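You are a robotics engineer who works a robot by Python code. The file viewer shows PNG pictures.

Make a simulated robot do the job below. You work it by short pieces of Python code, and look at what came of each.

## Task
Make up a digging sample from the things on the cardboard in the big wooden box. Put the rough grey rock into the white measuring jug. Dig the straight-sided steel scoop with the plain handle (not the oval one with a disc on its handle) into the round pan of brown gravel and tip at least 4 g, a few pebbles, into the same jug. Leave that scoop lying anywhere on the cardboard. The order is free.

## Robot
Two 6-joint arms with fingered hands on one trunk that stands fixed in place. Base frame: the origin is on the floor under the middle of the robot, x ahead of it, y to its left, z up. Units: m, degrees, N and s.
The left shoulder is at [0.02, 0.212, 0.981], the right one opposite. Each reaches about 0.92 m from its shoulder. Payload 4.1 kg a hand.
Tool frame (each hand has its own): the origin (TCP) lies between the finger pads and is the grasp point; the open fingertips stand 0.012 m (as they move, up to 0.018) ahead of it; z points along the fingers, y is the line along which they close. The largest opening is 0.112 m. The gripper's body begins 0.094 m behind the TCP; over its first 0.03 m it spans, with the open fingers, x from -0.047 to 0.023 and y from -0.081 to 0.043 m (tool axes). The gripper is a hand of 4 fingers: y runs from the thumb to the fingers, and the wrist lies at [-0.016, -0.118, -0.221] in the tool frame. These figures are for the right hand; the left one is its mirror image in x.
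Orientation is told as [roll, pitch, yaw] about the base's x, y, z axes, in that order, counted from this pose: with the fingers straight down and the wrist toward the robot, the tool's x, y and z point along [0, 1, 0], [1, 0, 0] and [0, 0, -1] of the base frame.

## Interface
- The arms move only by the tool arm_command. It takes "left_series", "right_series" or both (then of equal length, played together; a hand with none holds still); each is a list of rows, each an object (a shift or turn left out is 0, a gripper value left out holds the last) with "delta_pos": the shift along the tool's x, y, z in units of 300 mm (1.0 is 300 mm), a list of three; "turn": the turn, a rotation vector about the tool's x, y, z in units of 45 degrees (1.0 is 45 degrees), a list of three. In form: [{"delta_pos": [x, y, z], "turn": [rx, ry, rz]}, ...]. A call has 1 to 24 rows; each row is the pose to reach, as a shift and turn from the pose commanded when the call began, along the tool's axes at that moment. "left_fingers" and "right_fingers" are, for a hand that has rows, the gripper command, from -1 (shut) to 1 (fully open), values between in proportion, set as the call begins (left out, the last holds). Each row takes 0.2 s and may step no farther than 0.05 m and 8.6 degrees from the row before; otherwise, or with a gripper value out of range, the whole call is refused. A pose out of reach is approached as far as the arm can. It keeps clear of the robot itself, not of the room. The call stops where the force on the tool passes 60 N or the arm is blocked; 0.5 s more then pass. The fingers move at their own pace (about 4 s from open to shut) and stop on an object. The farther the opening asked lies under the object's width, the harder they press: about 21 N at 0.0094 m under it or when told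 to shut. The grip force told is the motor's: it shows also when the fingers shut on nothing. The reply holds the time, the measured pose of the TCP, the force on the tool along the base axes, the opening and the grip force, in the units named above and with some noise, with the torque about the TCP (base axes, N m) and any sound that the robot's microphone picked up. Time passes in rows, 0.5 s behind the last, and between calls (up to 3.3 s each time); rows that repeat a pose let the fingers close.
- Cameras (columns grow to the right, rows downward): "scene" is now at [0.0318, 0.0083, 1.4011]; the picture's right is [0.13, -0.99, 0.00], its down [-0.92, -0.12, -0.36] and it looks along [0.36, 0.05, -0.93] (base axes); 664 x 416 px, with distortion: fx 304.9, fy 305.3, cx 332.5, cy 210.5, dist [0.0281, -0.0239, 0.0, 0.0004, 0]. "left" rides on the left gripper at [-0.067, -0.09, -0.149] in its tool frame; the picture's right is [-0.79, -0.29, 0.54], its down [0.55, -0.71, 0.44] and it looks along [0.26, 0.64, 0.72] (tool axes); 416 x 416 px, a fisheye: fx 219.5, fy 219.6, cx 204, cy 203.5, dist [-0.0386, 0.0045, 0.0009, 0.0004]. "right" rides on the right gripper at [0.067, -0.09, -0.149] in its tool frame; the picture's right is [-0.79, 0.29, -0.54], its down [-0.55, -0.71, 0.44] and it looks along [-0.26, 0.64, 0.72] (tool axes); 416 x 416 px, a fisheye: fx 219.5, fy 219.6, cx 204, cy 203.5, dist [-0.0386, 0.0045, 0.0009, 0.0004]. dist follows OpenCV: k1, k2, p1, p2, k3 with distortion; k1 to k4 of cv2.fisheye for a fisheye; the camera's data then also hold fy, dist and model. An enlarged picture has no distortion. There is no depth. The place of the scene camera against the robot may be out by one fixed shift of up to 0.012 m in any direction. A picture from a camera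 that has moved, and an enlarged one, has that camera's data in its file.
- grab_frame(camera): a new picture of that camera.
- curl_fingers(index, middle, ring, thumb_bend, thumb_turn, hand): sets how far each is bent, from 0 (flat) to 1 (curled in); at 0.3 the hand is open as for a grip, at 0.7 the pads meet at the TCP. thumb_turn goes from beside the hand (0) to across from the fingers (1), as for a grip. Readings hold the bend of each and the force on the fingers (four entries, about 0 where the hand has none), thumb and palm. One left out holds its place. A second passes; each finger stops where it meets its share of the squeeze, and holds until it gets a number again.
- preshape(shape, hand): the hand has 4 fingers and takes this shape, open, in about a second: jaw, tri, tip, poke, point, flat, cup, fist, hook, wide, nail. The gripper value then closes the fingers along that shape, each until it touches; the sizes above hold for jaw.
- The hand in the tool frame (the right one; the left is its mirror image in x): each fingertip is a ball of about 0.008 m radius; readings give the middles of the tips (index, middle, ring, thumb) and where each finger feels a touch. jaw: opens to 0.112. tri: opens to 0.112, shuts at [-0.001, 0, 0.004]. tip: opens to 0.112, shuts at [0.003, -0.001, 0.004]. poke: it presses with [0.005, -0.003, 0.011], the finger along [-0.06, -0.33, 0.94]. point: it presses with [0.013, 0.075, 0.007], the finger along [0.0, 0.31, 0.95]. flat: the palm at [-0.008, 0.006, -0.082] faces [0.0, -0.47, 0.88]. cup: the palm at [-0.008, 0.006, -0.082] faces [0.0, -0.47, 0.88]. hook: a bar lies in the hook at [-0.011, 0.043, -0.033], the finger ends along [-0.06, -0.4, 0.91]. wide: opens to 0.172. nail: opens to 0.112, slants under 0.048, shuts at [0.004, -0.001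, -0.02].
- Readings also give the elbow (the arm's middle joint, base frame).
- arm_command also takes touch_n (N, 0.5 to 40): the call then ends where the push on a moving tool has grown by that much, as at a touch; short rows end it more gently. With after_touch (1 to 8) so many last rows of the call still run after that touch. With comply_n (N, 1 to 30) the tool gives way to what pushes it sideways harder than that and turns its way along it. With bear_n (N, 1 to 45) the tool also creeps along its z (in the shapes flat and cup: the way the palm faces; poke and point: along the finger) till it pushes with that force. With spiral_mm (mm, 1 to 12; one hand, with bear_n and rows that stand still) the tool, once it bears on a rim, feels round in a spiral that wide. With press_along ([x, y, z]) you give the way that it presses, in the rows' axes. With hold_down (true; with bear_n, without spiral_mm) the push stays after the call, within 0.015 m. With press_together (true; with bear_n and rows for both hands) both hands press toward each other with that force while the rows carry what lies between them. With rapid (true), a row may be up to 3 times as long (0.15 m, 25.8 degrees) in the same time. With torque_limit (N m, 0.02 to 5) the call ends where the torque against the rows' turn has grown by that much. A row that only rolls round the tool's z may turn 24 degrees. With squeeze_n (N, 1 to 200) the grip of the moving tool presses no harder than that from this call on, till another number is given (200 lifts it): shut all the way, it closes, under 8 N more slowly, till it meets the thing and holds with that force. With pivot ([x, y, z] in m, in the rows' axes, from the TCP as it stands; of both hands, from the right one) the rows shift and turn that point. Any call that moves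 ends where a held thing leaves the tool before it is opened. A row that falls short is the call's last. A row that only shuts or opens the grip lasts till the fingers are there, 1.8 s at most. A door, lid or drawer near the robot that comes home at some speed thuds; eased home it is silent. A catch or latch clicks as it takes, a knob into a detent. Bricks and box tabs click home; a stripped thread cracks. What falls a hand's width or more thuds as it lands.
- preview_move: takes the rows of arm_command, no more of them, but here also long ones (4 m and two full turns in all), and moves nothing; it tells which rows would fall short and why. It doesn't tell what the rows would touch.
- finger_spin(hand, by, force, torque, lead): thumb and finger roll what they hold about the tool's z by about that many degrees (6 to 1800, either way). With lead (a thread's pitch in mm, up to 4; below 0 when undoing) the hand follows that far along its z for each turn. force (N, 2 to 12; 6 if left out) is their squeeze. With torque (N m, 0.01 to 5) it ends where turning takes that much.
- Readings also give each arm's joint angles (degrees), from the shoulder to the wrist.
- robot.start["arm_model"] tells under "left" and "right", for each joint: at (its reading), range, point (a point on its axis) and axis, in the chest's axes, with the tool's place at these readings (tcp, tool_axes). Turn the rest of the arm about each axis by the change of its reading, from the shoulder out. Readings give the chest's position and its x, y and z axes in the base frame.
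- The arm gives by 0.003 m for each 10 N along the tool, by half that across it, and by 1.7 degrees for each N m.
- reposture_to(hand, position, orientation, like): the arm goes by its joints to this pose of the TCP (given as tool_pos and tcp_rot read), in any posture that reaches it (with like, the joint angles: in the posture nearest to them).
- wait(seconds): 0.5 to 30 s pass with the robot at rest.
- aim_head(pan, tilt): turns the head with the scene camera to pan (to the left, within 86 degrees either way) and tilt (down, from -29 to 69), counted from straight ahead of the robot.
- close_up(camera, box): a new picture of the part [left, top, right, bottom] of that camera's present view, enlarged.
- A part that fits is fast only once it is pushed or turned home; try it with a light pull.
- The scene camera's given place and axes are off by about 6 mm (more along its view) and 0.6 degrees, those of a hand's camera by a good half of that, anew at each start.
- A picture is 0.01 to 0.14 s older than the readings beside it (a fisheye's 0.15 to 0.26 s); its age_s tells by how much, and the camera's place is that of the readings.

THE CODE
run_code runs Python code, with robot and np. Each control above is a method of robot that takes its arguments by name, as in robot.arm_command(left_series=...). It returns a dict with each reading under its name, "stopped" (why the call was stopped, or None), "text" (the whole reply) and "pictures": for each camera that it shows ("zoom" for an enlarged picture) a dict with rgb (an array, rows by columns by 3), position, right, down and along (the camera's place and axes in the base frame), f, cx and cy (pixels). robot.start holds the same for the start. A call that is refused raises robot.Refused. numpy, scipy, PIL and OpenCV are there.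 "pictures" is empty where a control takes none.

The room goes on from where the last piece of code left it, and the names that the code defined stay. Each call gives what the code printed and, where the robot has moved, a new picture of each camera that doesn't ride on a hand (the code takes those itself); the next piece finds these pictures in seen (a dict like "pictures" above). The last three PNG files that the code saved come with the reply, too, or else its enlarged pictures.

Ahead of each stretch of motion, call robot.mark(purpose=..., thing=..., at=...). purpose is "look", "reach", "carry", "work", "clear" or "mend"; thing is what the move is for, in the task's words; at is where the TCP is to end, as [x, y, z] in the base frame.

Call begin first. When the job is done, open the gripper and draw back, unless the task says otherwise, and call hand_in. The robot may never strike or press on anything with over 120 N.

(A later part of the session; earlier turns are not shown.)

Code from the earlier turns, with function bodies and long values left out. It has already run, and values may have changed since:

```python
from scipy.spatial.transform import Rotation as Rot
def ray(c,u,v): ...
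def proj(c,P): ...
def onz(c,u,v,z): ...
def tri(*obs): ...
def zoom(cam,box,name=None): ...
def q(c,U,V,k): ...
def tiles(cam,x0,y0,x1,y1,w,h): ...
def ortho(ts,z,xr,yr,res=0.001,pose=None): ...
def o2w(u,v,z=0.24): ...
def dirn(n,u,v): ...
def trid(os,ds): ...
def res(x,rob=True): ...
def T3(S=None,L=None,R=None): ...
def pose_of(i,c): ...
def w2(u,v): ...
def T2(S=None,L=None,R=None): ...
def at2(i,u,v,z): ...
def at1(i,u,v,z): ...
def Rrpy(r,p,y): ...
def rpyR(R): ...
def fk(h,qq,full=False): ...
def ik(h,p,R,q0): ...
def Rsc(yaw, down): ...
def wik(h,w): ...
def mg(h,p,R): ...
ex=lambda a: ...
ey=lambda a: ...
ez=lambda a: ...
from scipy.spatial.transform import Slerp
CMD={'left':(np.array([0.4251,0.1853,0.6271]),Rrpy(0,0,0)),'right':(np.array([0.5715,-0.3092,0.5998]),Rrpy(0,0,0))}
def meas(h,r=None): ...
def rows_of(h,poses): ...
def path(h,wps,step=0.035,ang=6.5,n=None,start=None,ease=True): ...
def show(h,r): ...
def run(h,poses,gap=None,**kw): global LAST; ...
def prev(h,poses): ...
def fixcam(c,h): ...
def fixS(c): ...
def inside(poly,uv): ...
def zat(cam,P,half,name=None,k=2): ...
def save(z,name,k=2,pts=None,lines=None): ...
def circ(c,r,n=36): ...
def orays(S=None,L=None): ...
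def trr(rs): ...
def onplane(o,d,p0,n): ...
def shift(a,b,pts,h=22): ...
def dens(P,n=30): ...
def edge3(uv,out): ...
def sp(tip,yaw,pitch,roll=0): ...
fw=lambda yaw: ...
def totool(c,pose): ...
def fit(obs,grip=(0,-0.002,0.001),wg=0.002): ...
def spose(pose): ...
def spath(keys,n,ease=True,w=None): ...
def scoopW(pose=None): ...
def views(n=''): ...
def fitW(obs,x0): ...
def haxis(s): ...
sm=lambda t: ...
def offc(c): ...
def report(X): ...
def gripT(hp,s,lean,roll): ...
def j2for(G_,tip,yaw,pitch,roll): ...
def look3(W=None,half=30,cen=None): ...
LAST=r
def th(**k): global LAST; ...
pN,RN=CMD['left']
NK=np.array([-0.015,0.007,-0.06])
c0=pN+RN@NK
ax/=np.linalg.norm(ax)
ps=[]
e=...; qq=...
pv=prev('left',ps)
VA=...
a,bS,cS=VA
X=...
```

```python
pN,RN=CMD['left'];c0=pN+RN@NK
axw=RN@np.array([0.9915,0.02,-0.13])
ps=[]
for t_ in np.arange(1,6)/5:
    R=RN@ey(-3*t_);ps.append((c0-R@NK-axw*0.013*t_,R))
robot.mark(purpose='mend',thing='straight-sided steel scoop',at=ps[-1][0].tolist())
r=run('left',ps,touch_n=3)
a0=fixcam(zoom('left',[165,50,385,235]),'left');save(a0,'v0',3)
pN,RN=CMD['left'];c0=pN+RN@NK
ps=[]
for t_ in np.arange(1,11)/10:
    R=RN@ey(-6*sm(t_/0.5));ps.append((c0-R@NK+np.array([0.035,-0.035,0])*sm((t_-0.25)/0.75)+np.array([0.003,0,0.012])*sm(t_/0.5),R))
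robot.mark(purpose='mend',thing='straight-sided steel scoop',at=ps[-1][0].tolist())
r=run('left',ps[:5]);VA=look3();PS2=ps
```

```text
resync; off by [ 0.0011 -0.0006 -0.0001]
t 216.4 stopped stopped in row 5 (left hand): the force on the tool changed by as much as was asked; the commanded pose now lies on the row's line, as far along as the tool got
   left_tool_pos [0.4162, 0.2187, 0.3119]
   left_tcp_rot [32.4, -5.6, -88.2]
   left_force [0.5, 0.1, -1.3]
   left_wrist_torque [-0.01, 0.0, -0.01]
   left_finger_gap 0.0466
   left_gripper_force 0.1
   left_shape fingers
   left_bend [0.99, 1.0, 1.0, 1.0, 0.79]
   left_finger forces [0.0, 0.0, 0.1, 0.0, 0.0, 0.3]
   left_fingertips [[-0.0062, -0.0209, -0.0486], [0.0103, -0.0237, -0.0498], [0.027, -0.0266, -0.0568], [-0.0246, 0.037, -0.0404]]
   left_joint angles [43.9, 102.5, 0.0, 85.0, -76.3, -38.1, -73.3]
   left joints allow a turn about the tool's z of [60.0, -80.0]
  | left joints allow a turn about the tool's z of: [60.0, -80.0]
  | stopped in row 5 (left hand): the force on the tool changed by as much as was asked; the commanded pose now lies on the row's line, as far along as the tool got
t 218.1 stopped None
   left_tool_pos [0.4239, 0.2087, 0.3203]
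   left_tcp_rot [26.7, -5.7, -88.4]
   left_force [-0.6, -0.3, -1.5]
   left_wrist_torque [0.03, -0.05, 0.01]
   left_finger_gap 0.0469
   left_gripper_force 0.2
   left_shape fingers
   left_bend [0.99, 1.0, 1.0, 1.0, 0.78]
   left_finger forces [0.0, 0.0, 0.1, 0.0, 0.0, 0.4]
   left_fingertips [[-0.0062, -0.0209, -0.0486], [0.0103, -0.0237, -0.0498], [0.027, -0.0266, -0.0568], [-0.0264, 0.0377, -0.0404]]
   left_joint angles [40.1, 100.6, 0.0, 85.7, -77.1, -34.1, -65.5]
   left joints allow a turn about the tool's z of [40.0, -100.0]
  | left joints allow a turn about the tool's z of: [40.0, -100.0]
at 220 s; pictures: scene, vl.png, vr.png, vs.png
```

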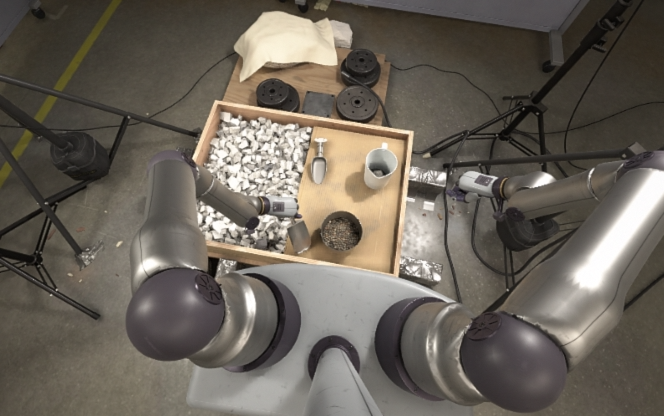

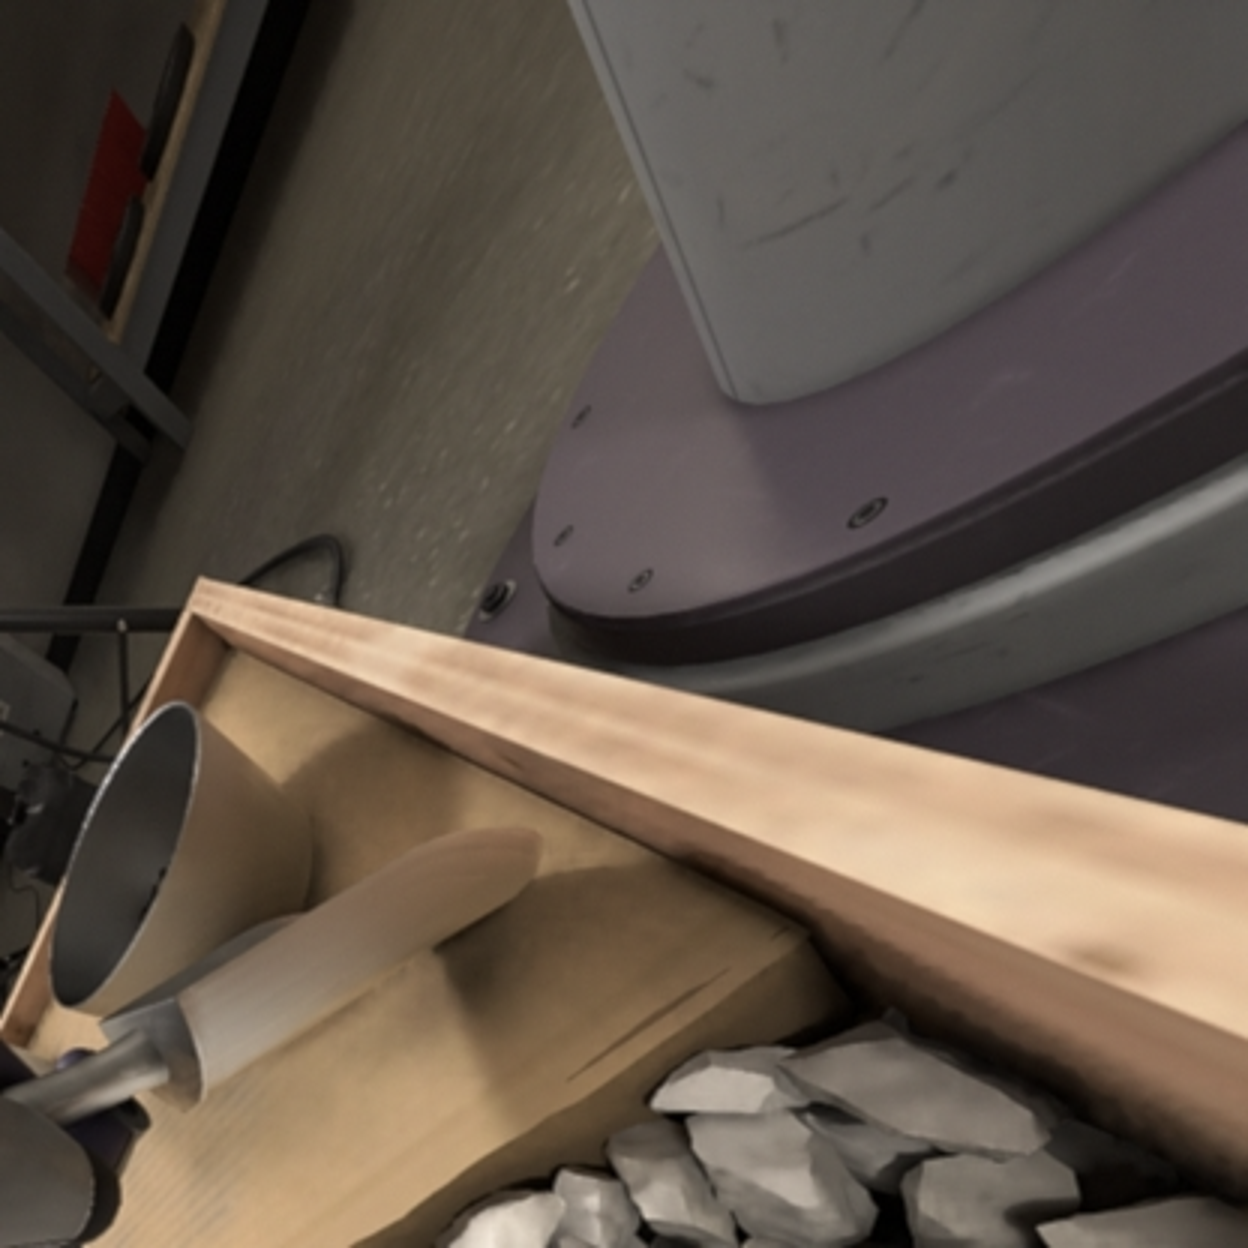

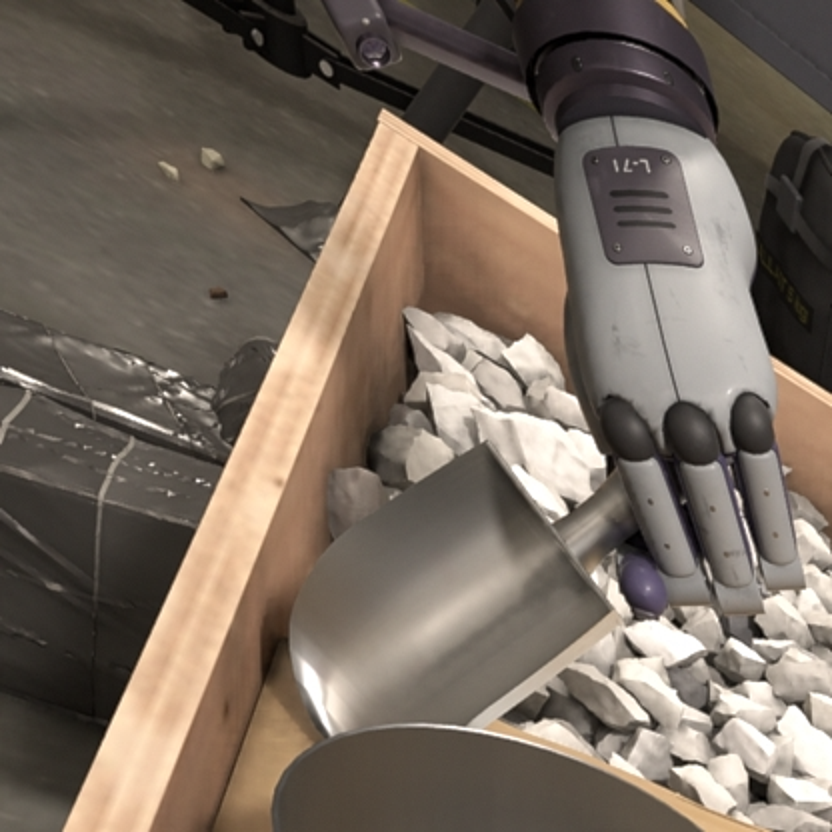

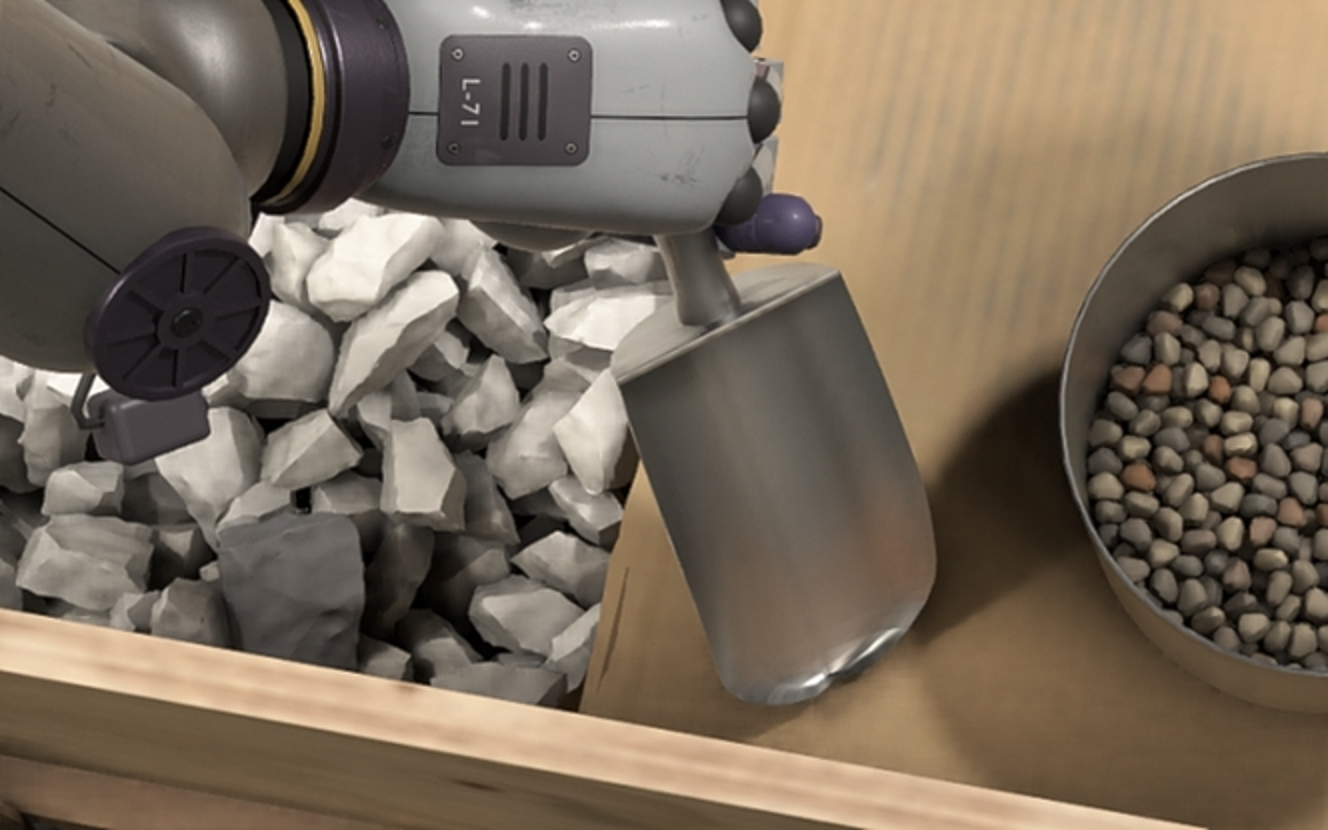

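```python
a,bS,cS=VA
X=fitW([('BL',ray(*q(a,178,997,3)),.001),('BR',ray(*q(a,99,1020,3)),.001),('BR',ray(*q(bS,615,611,2)),.002),('BL',ray(*q(bS,486,440,2)),.002),('BR',ray(*q(cS,838,272,2)),.002),('BL',ray(*q(cS,618,386,2)),.002),('tip',ray(*q(cS,845,681,2)),.002)],X);report(X)
def lay(X):
    tipN=X[:3].copy();pN,RN=CMD['left'];pm,Rm_=meas('left');dp=pN-pm
    RsN=Rrpy(0,0,X[3])@ey(X[4])@ex(X[5])
    s0=0.178;V0=RN.T@(tipN+RsN@haxis(s0)-pm);print(V0)
    Rend=Rrpy(0,0,-68)@ey(26)@ex(10)
    sl=Slerp([0,1],Rot.from_matrix([RN,Rend]))
    ps=[];qq=LAST['left_joint angles']
    for t_ in np.arange(1,11)/10:
        b_=sm(t_)
        Rs=Rrpy(0,0,X[3]+(-68-X[3])*b_)@ey(X[4]+(26-X[4])*b_)@ex(X[5]+(20-X[5])*b_);R=sl(b_).as_matrix()
        p=tipN+Rs@haxis(s0)-R@(V0+(np.array([-0.001,0.006,-0.06])-V0)*b_)+dp;ps.append((p,R))
        qq,e=ik('left',p,R,qq);print(p,qq,e)
    return ps
ps=lay(X)
```

```text
tip,yaw,pitch,roll [  0.2815   0.1474   0.2388 -59.8989  40.0182  12.0368] res [0.7702 1.2971 0.6468 0.6423 0.7438 0.4787 0.7794]
BL [0.3319 0.2084 0.3534] tool [-0.0673  0.001  -0.0709]
BR [0.3746 0.1541 0.3426] tool [-0.0378  0.0552 -0.038 ]
tip [0.2815 0.1474 0.2388] tool [-0.1677  0.0489  0.0128]
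grip [0.3755 0.1972 0.357 ] tool [-0.0276  0.0137 -0.0536]
ball [0.4078 0.2154 0.393 ] tool [ 0.0186  0.0001 -0.0724]
[[ 0.9051  0.4153  0.0915]
 [-0.2998  0.7757 -0.5554]
 [-0.3016  0.4752  0.8266]]
[-0.0094  0.008  -0.0611]
[0.4243 0.2097 0.3185] [ 39.7 100.7   0.   85.7 -75.  -33.9 -66.2] 0.0
[0.4261 0.2114 0.3159] [ 38.6 100.9   0.   86.  -69.9 -34.1 -68.9] 0.0
[0.4287 0.2137 0.3121] [ 36.9 101.3   0.   86.2 -62.6 -34.6 -72.3] 0.0
[0.4315 0.2161 0.3075] [ 34.9 101.9   0.   86.  -54.2 -35.3 -75.9] 0.0
[0.4343 0.2183 0.3024] [ 32.6 102.8   0.   85.4 -45.6 -36.2 -79.1] 0.0
[0.4368 0.22   0.2972] [ 30.4 103.8   0.   84.3 -37.5 -37.1 -81.7] 0.0
[0.4387 0.2211 0.2925] [ 28.3 104.9   0.   83.  -30.4 -37.9 -83.7] 0.0
[0.4402 0.2217 0.2885] [ 26.5 105.9   0.   81.5 -24.7 -38.3 -85.1] 0.0
[0.441  0.222  0.2858] [ 25.3 106.7   0.   80.4 -20.9 -38.6 -86. ] 0.0
[0.4413 0.222  0.2848] [ 24.8 106.9   0.   80.  -19.5 -38.6 -86.3] 0.0
at 220 s; pictures: none, as the robot has not moved
```

```python
tipN=X[:3].copy();pN,RN=CMD['left'];pm,Rm_=meas('left');dp=pN-pm
RsN=Rrpy(0,0,X[3])@ey(X[4])@ex(X[5])
s0=0.178;V0=RN.T@(tipN+RsN@haxis(s0)-pm)
Rend=Rrpy(0,0,-70)@ey(21)@ex(12)@ey(-5)
sl=Slerp([0,1],Rot.from_matrix([RN,Rend]))
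ps=[];qq=LAST['left_joint angles']
for t_ in np.arange(1,11)/10:
    b_=sm(t_)
    Rs=Rrpy(0,0,X[3]+(-70-X[3])*b_)@ey(X[4]+(21-X[4])*b_)@ex(X[5]*(1-b_));R=sl(b_).as_matrix()
    p=tipN+Rs@haxis(s0)-R@(V0+(np.array([-0.002,0.006,-0.06])-V0)*b_)+dp;ps.append((p,R))
    qq,e=ik('left',p,R,qq)
print(p,qq,e);pv=prev('left',ps);print(pv)
if pv.startswith('every'):
    robot.mark(purpose='mend',thing='straight-sided steel scoop',at=ps[-1][0].tolist())
    r=run('left',ps)
    th(index=0.72,middle=0.73,ring=0.73,thumb_bend=0.67,thumb_turn=1.0)
    VA=look3()
```

```text
[0.4392 0.2256 0.2695] [ 24.5 107.2   0.   72.6 -23.6 -22.7 -77.5] 0.0
every row is in reach
left fingertips at the last pose, as now bent (base frame): [[0.417, 0.228, 0.319], [0.431, 0.237, 0.326], [0.443, 0.243, 0.337], [0.424, 0.172, 0.294]]
t 225.6 stopped None
   left_tool_pos [0.4398, 0.2245, 0.27]
   left_tcp_rot [16.8, 11.1, -66.0]
   left_force [-0.8, 0.7, -0.2]
   left_wrist_torque [0.02, -0.03, -0.02]
   left_finger_gap 0.0471
   left_gripper_force 0.1
   left_shape fingers
   left_bend [0.99, 1.0, 1.0, 1.0, 0.78]
   left_finger forces [0.0, 0.1, 0.0, 0.0, 0.1, 0.0]
   left_fingertips [[-0.0062, -0.0209, -0.0486], [0.0103, -0.0237, -0.0498], [0.027, -0.0266, -0.0568], [-0.0264, 0.0377, -0.0404]]
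   left_joint angles [24.4, 107.1, 0.0, 72.9, -23.5, -23.1, -78.0]
   left joints allow a turn about the tool's z of [20.0, -60.0]
  | left joints allow a turn about the tool's z of: [20.0, -60.0]
[0.95, 0.84, 0.85, 0.81, 0.85] [[-0.0057, -0.0239, -0.0386], [0.0108, -0.0101, -0.0223], [0.0274, -0.0153, -0.0286], [-0.0229, 0.008, -0.0072]] 
 F [0.6, 0.1, 0.0, 0.1, 0.0, 0.0] [[-0.008, 0.0038, -0.0462], None, None, None] 0.3 [0.15, 0.19, -0.56]
at 229 s; pictures: scene, vl.png, vr.png, vs.png
```

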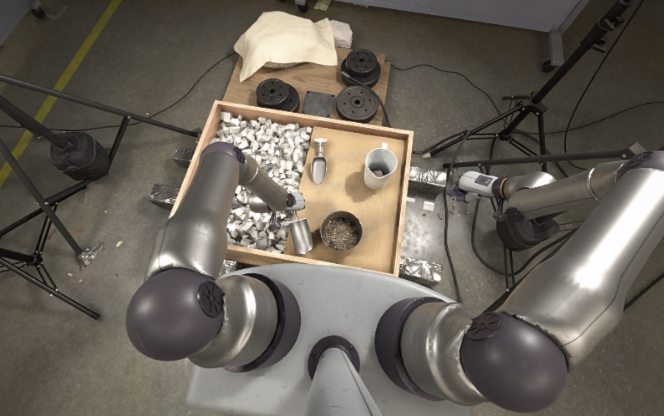

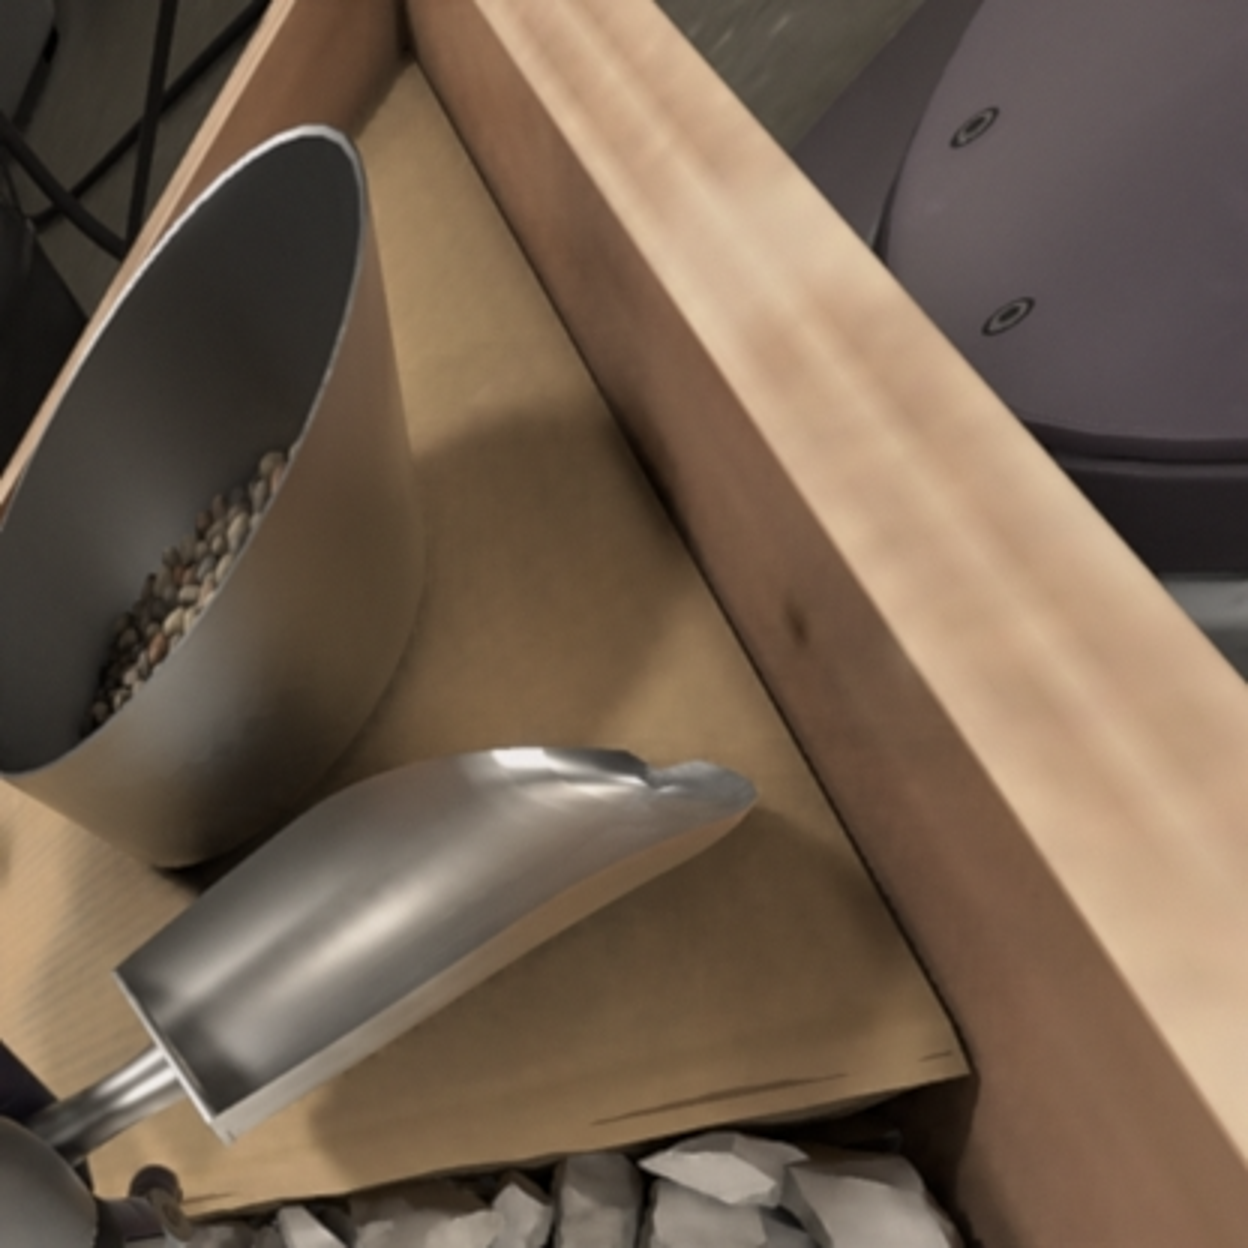

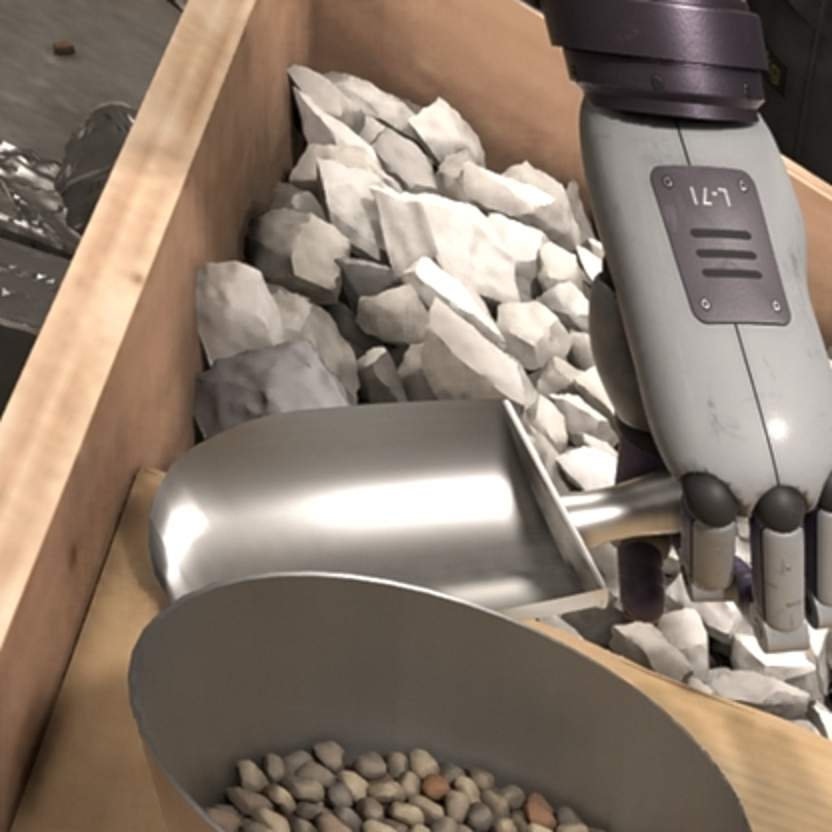

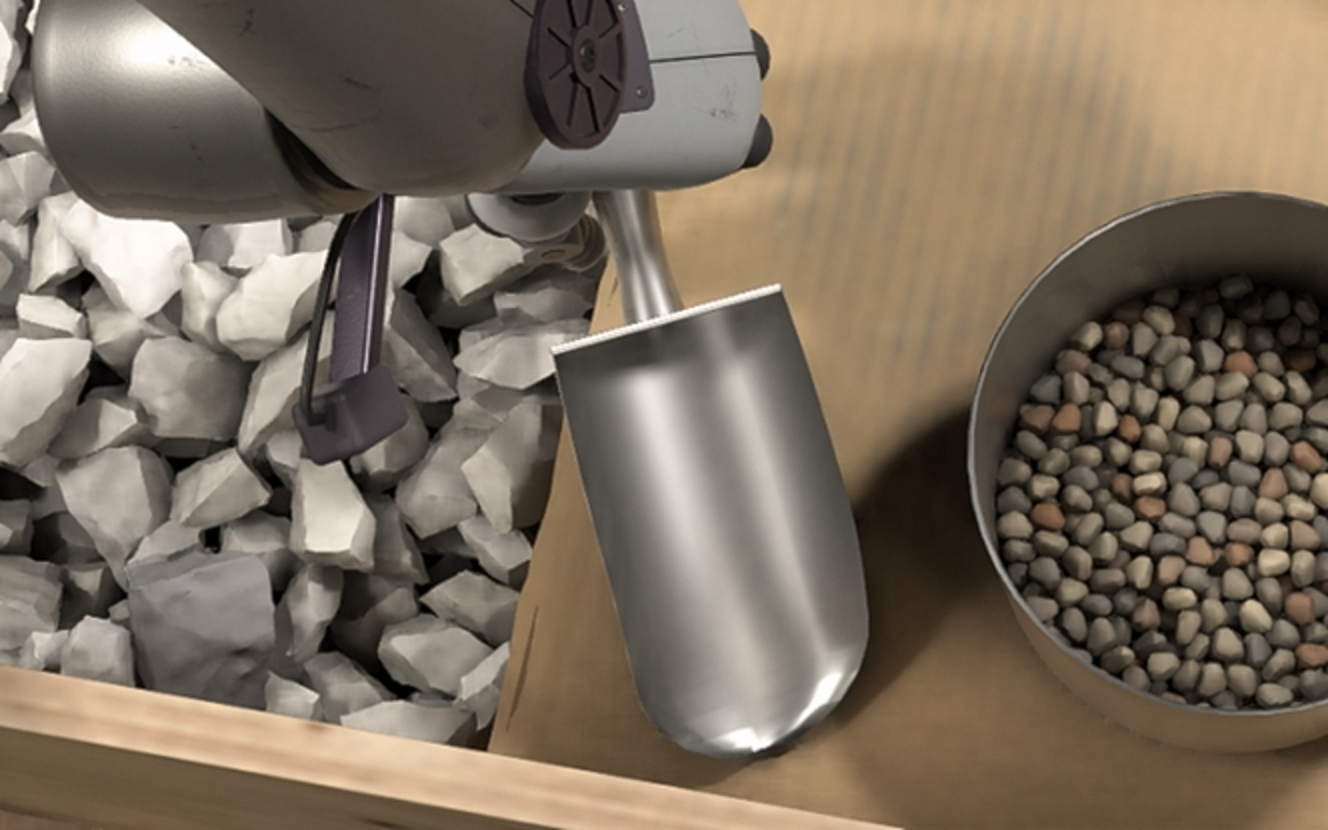

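```python
th(index=0.72,middle=0.73,ring=0.73,thumb_bend=0.66,thumb_turn=1.0)
VA=look3()
```

```text
[0.94, 0.73, 0.73, 0.68, 0.89] [[-0.0038, -0.0293, -0.0344], [0.0114, 0.0023, 0.0008], [0.0287, 0.002, -0.0036], [-0.024, -0.011, 0.0013]] 
 F [0.6, 0.0, 0.0, 0.0, 0.0, 0.1] [[-0.007, -0.0029, -0.0449], None, None, None] 0.2 [-0.04, -0.24, -0.76]
at 235 s; pictures: scene, vl.png, vr.png, vs.png
```

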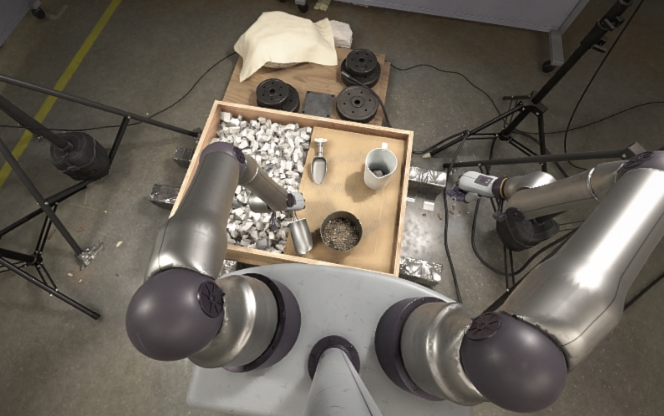

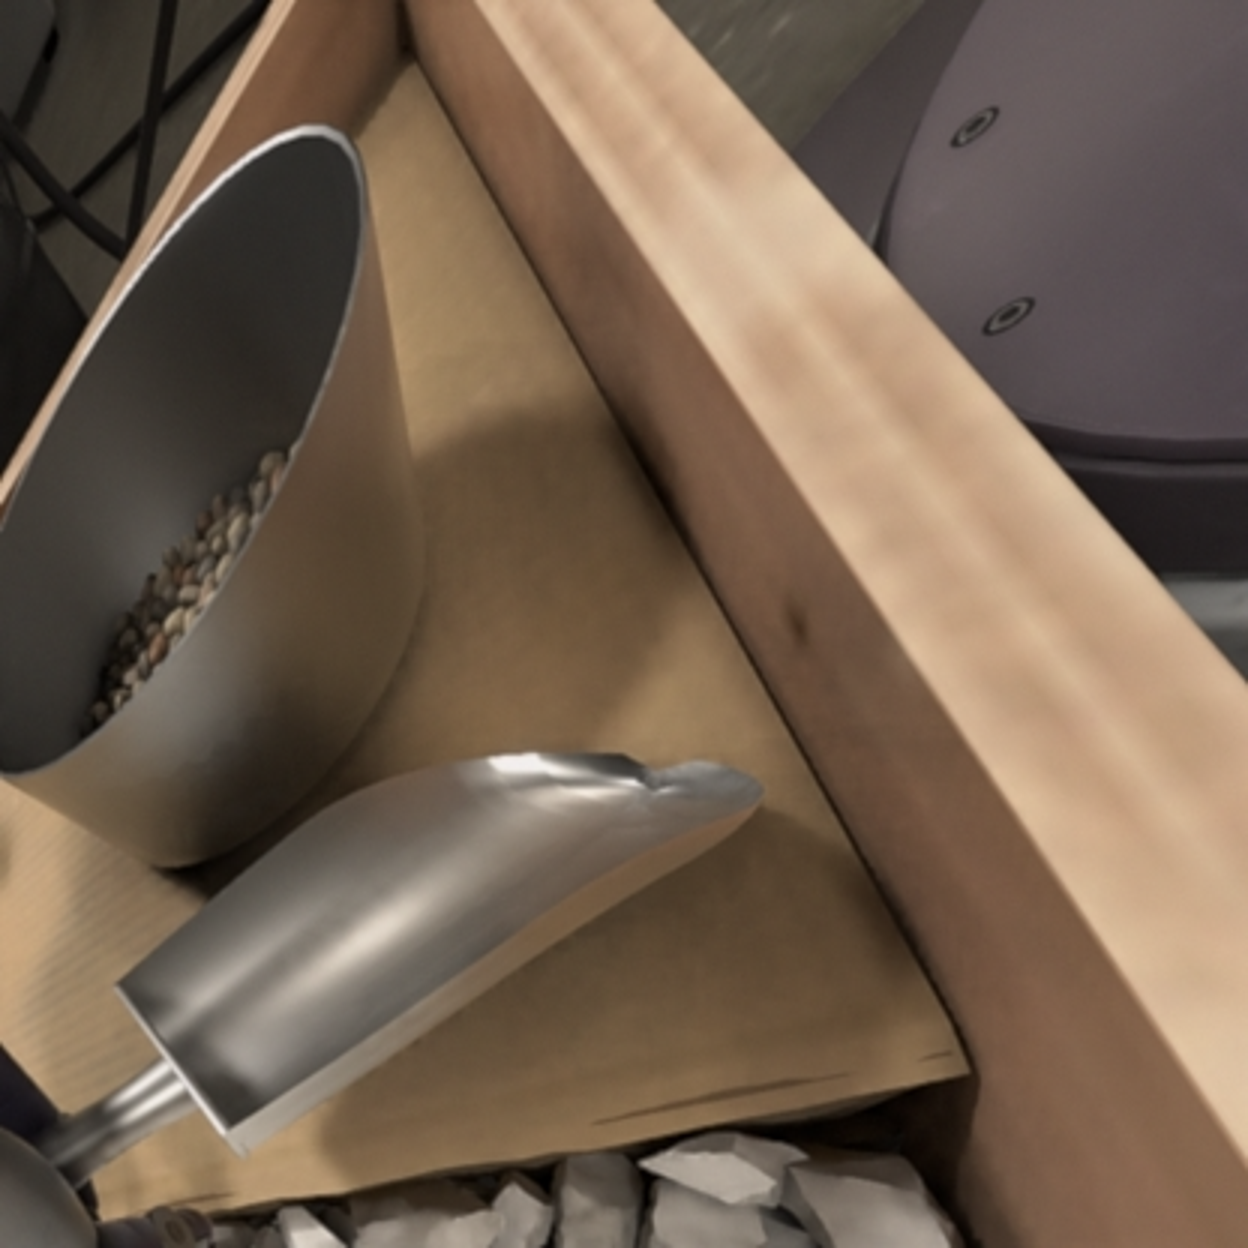

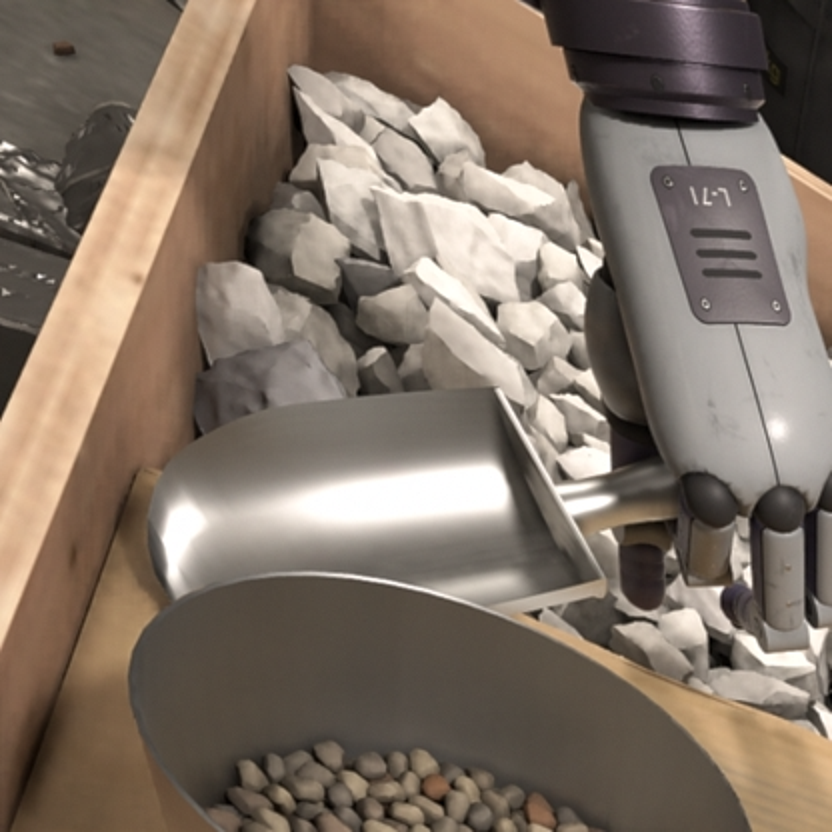

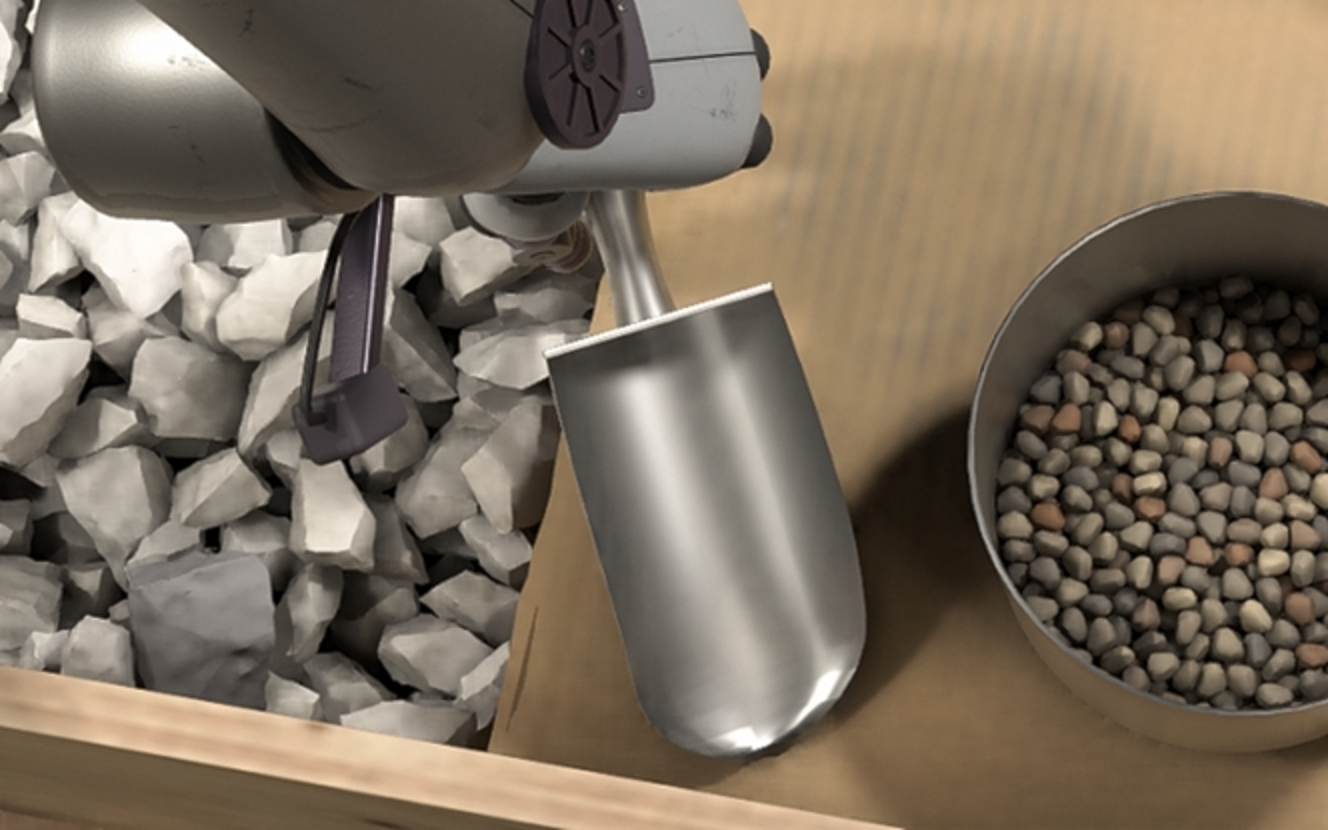

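```python
pN,RN=CMD['left'];tgt=pN+[0.003,-0.012,-0.010]
robot.mark(purpose='mend',thing='straight-sided steel scoop',at=tgt.tolist())
r=run('left',path('left',[(tgt,ez(-3)@RN@ey(-3))],n=8),gap=0.006)
VA=look3()
```

```text
t 237.4 stopped None
   left_tool_pos [0.4434, 0.2126, 0.2614]
   left_tcp_rot [13.8, 11.1, -69.1]
   left_force [-0.5, 0.1, 0.1]
   left_wrist_torque [0.02, 0.01, 0.0]
   left_finger_gap 0.0082
   left_gripper_force 3.9
   left_shape jaw
   left_bend [0.69, 0.7, 0.68, 0.66, 1.0]
   left_finger forces [2.3, 0.5, 0.2, 0.0, 2.7, 0.0]
   left_fingertips [[-0.007, 0.0093, 0.0034], [0.0108, 0.0087, 0.0041], [0.0288, 0.0108, 0.0004], [-0.0008, -0.0127, 0.0023]]
   left_touch [[-0.0072, 0.0091, -0.009], [0.011, 0.009, -0.0071], None, [-0.0003, -0.0098, -0.0084]]
   left_joint angles [23.9, 109.0, 0.0, 68.6, -31.2, -17.6, -70.8]
   left joints allow a turn about the tool's z of [10.0, -60.0]
  | left joints allow a turn about the tool's z of: [10.0, -60.0]
at 239 s; pictures: scene, vl.png, vr.png, vs.png
```

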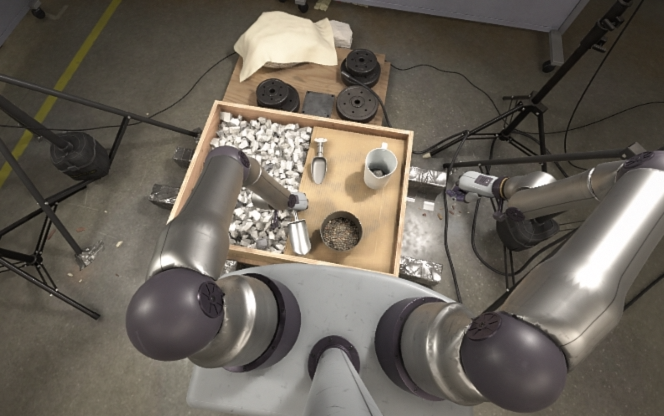

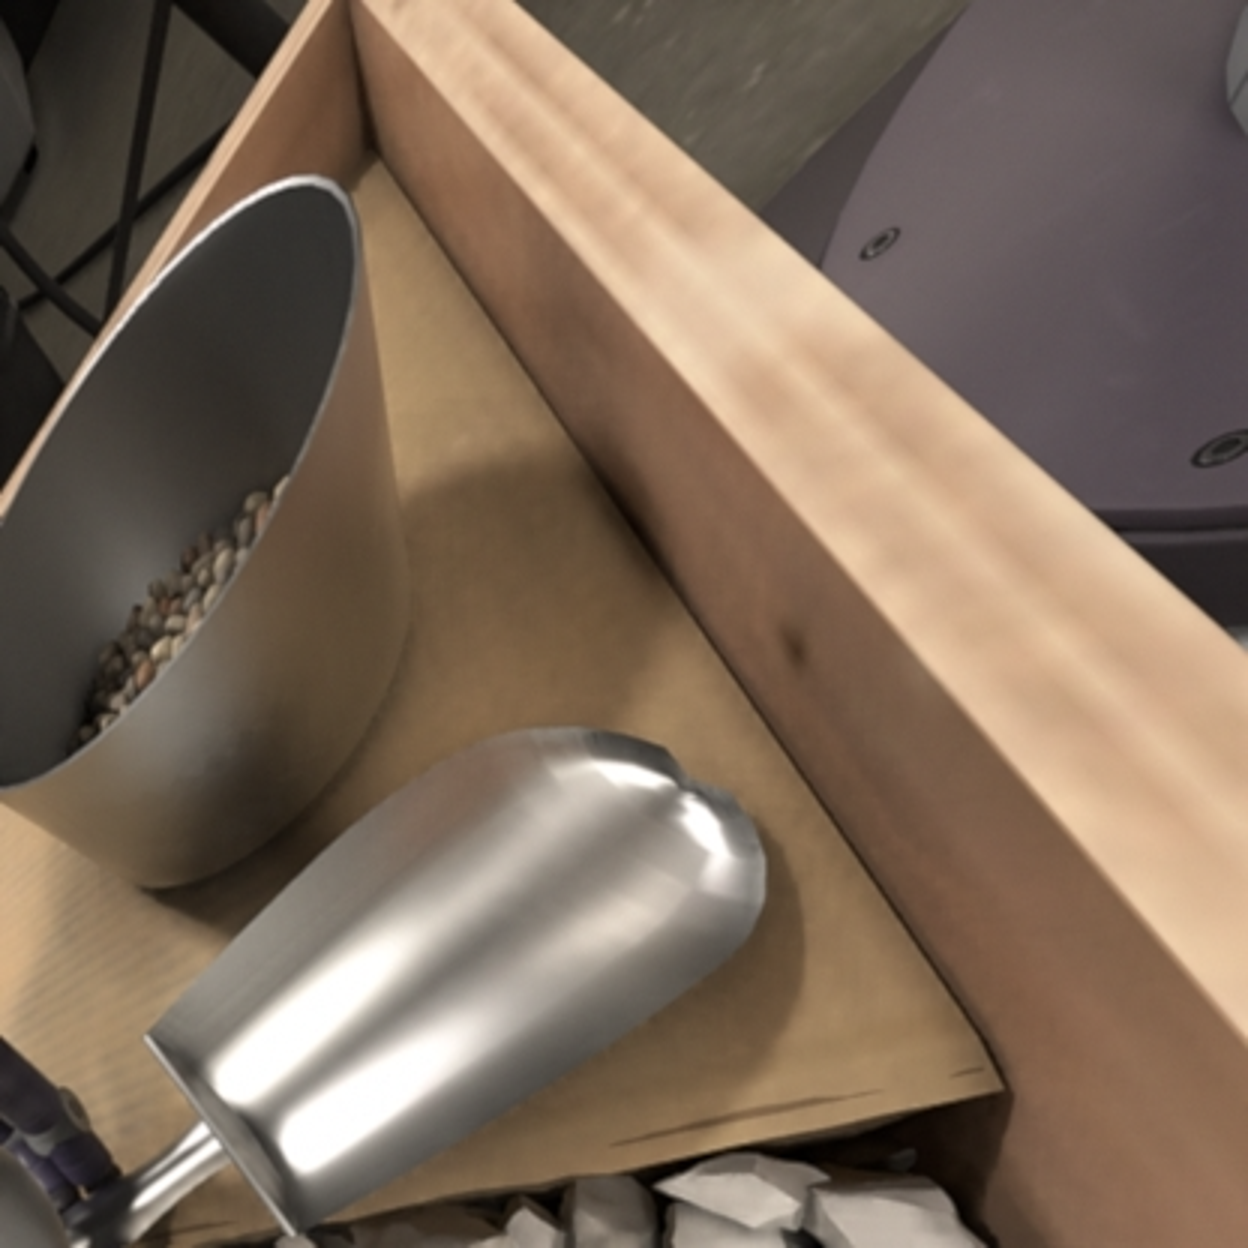

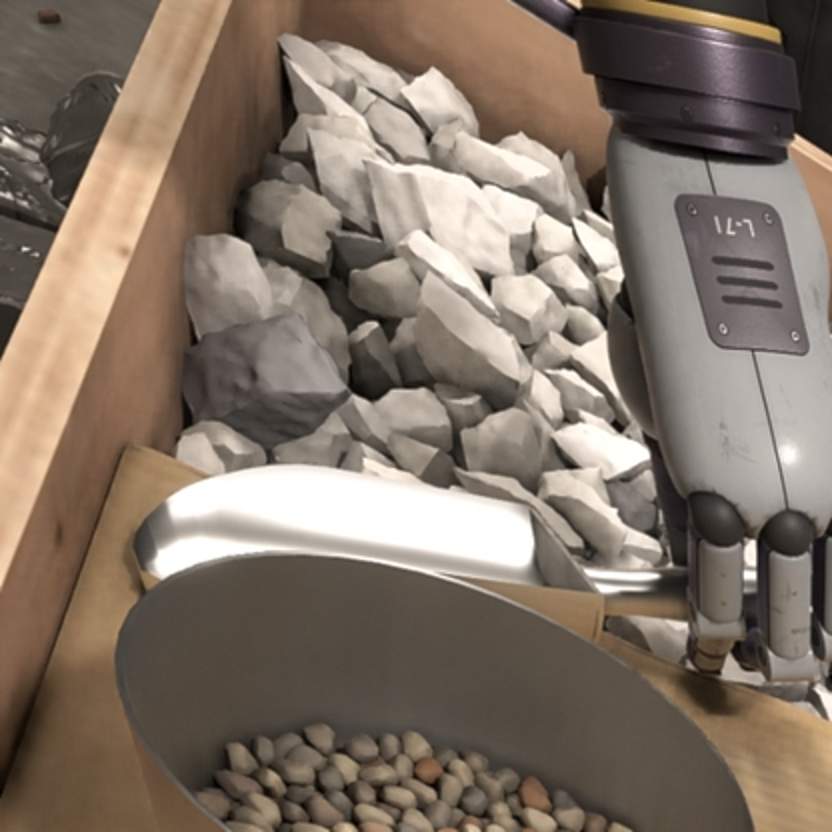

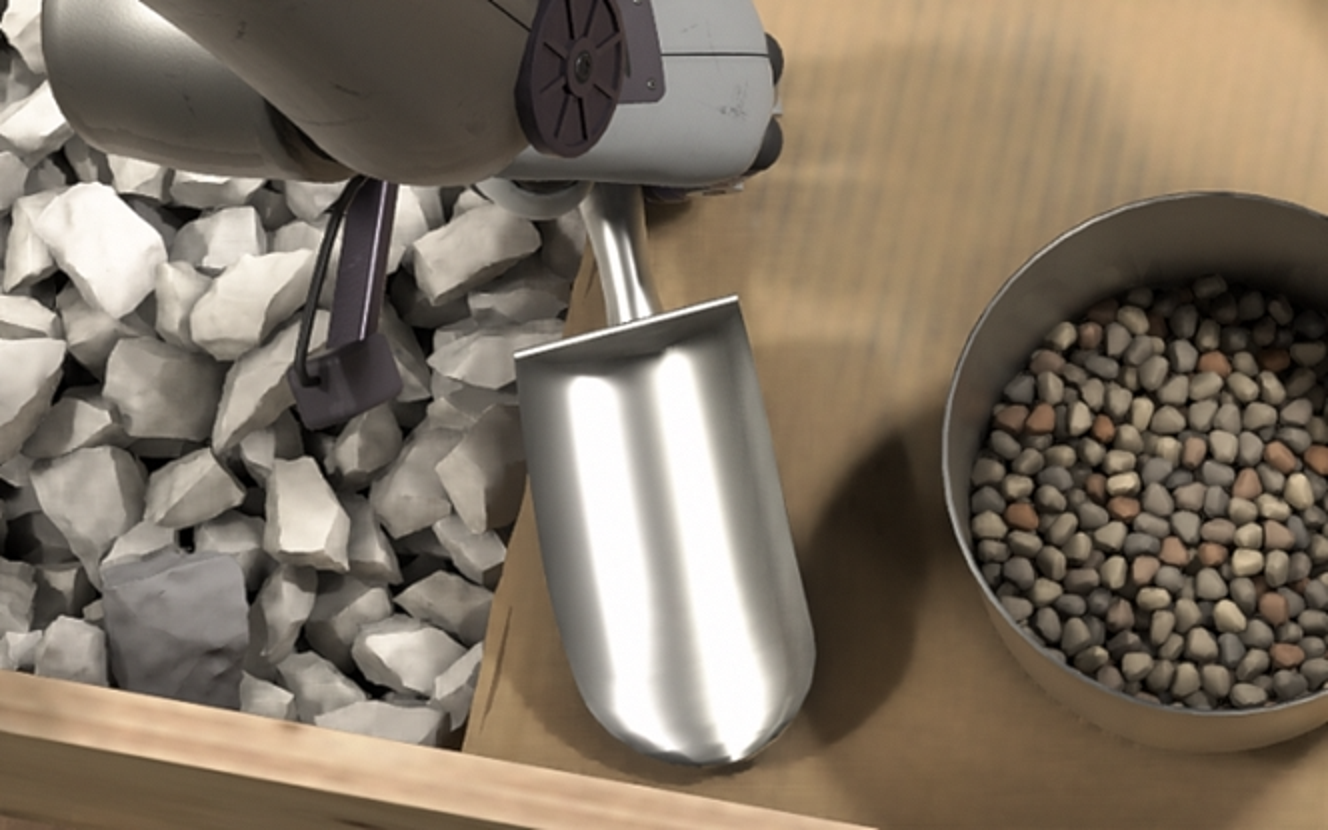

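```python
a,bS,cS=VA
X=fitW([('BL',ray(*q(a,294,1233,3)),.001),('BR',ray(*q(a,146,1036,3)),.001),('tip',ray(*q(a,692,776,3)),.002),('BR',ray(*q(bS,601,593,2)),.002),('BL',ray(*q(bS,533,503,2)),.002),('BR',ray(*q(cS,738,297,2)),.002),('BL',ray(*q(cS,514,356,2)),.002),('tip',ray(*q(cS,716,766,2)),.002)],[.28,.15,.238,-68,4,0]);report(X)
Rb=Rrpy(0,0,X[3]);SG=0.092
pb=np.r_[X[:2],0.2375]+Rb@np.array([SG,0,-0.029])
pN,RN=CMD['left']
ps=[(pN+[0,0,-0.002],RN),(pN+[0,0,-0.004],RN),(pN+[0,0,-0.004],RN),(pN+[0,0,-0.003],RN)]
ps+=path('left',[(pN+[-0.008,-0.006,0.04],RN@ey(-4)@ex(-3)),(pb+[0,0,0.04],Rb@ex(3))],start=ps[-1],n=11)
qq=LAST['left_joint angles']
for a_ in ps+[(pb,Rb@ex(3))]: qq,e=ik('left',*a_,qq)
print(pb,qq,e);pv=prev('left',ps+[(pb,Rb@ex(3))]);print(pv)
if pv.startswith('every'):
    robot.mark(purpose='mend',thing='straight-sided steel scoop',at=pb.tolist())
    r=run('left',ps,gap=0.088)
    G=fixcam(robot.grab_frame(camera='left')['pictures']['left'],'left');save(G,'g',3)
    b=zat('right',pb,32,'vr',2);c=zat('scene',pb,32,'vs',2);VA=(G,offc(b),offc(c))
```

```text
tip,yaw,pitch,roll [  0.2676   0.1434   0.2387 -71.0697   2.5345 -11.4592] res [1.688  0.9309 1.4602 0.9696 0.381  0.3269 0.0946 2.153 ]
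BL [0.3765 0.2243 0.2702] tool [-0.0562 -0.0358 -0.0158]
BR [0.3986 0.1594 0.2842] tool [-0.0522  0.0287 -0.0425]
tip [0.2676 0.1434 0.2387] tool [-0.1886  0.0063 -0.0238]
grip [0.4138 0.199  0.2676] tool [-0.03    0.0009 -0.0141]
ball [0.462  0.2166 0.2734] tool [ 0.0212  0.0005 -0.0075]
[[ 0.9815  0.0502 -0.1846]
 [ 0.0252  0.9227  0.3848]
 [ 0.1896 -0.3823  0.9044]]
[0.3547 0.1733 0.2665] [ 30.8 107.    0.   81.7 -55.2 -19.6 -49.8] 0.0
every row is in reach
left fingertips at the last pose, as now bent (base frame): [[0.352, 0.163, 0.262], [0.368, 0.17, 0.263], [0.386, 0.174, 0.267], [0.35, 0.186, 0.265]]
t 246.1 stopped None
   left_tool_pos [0.3563, 0.173, 0.3088]
   left_tcp_rot [0.3, 2.9, -71.4]
   left_force [0.3, 0.3, -0.4]
   left_wrist_torque [-0.06, 0.01, -0.01]
   left_finger_gap 0.0885
   left_gripper_force 0.0
   left_shape jaw
   left_bend [0.38, 0.39, 0.38, 0.38, 0.99]
   left_finger forces [0.0, 0.0, 0.0, 0.0, 0.0, 0.0]
   left_fingertips [[-0.0113, 0.051, 0.0038], [0.0108, 0.0517, 0.0046], [0.0332, 0.0518, -0.0002], [-0.0002, -0.0538, 0.0034]]
   left_joint angles [28.1, 100.4, 0.0, 91.7, -46.6, -22.3, -56.6]
   left joints allow a turn about the tool's z of [10.0, -180.0]
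  | left joints allow a turn about the tool's z of: [10.0, -180.0]
at 248 s; pictures: scene, g.png, vr.png, vs.png
```

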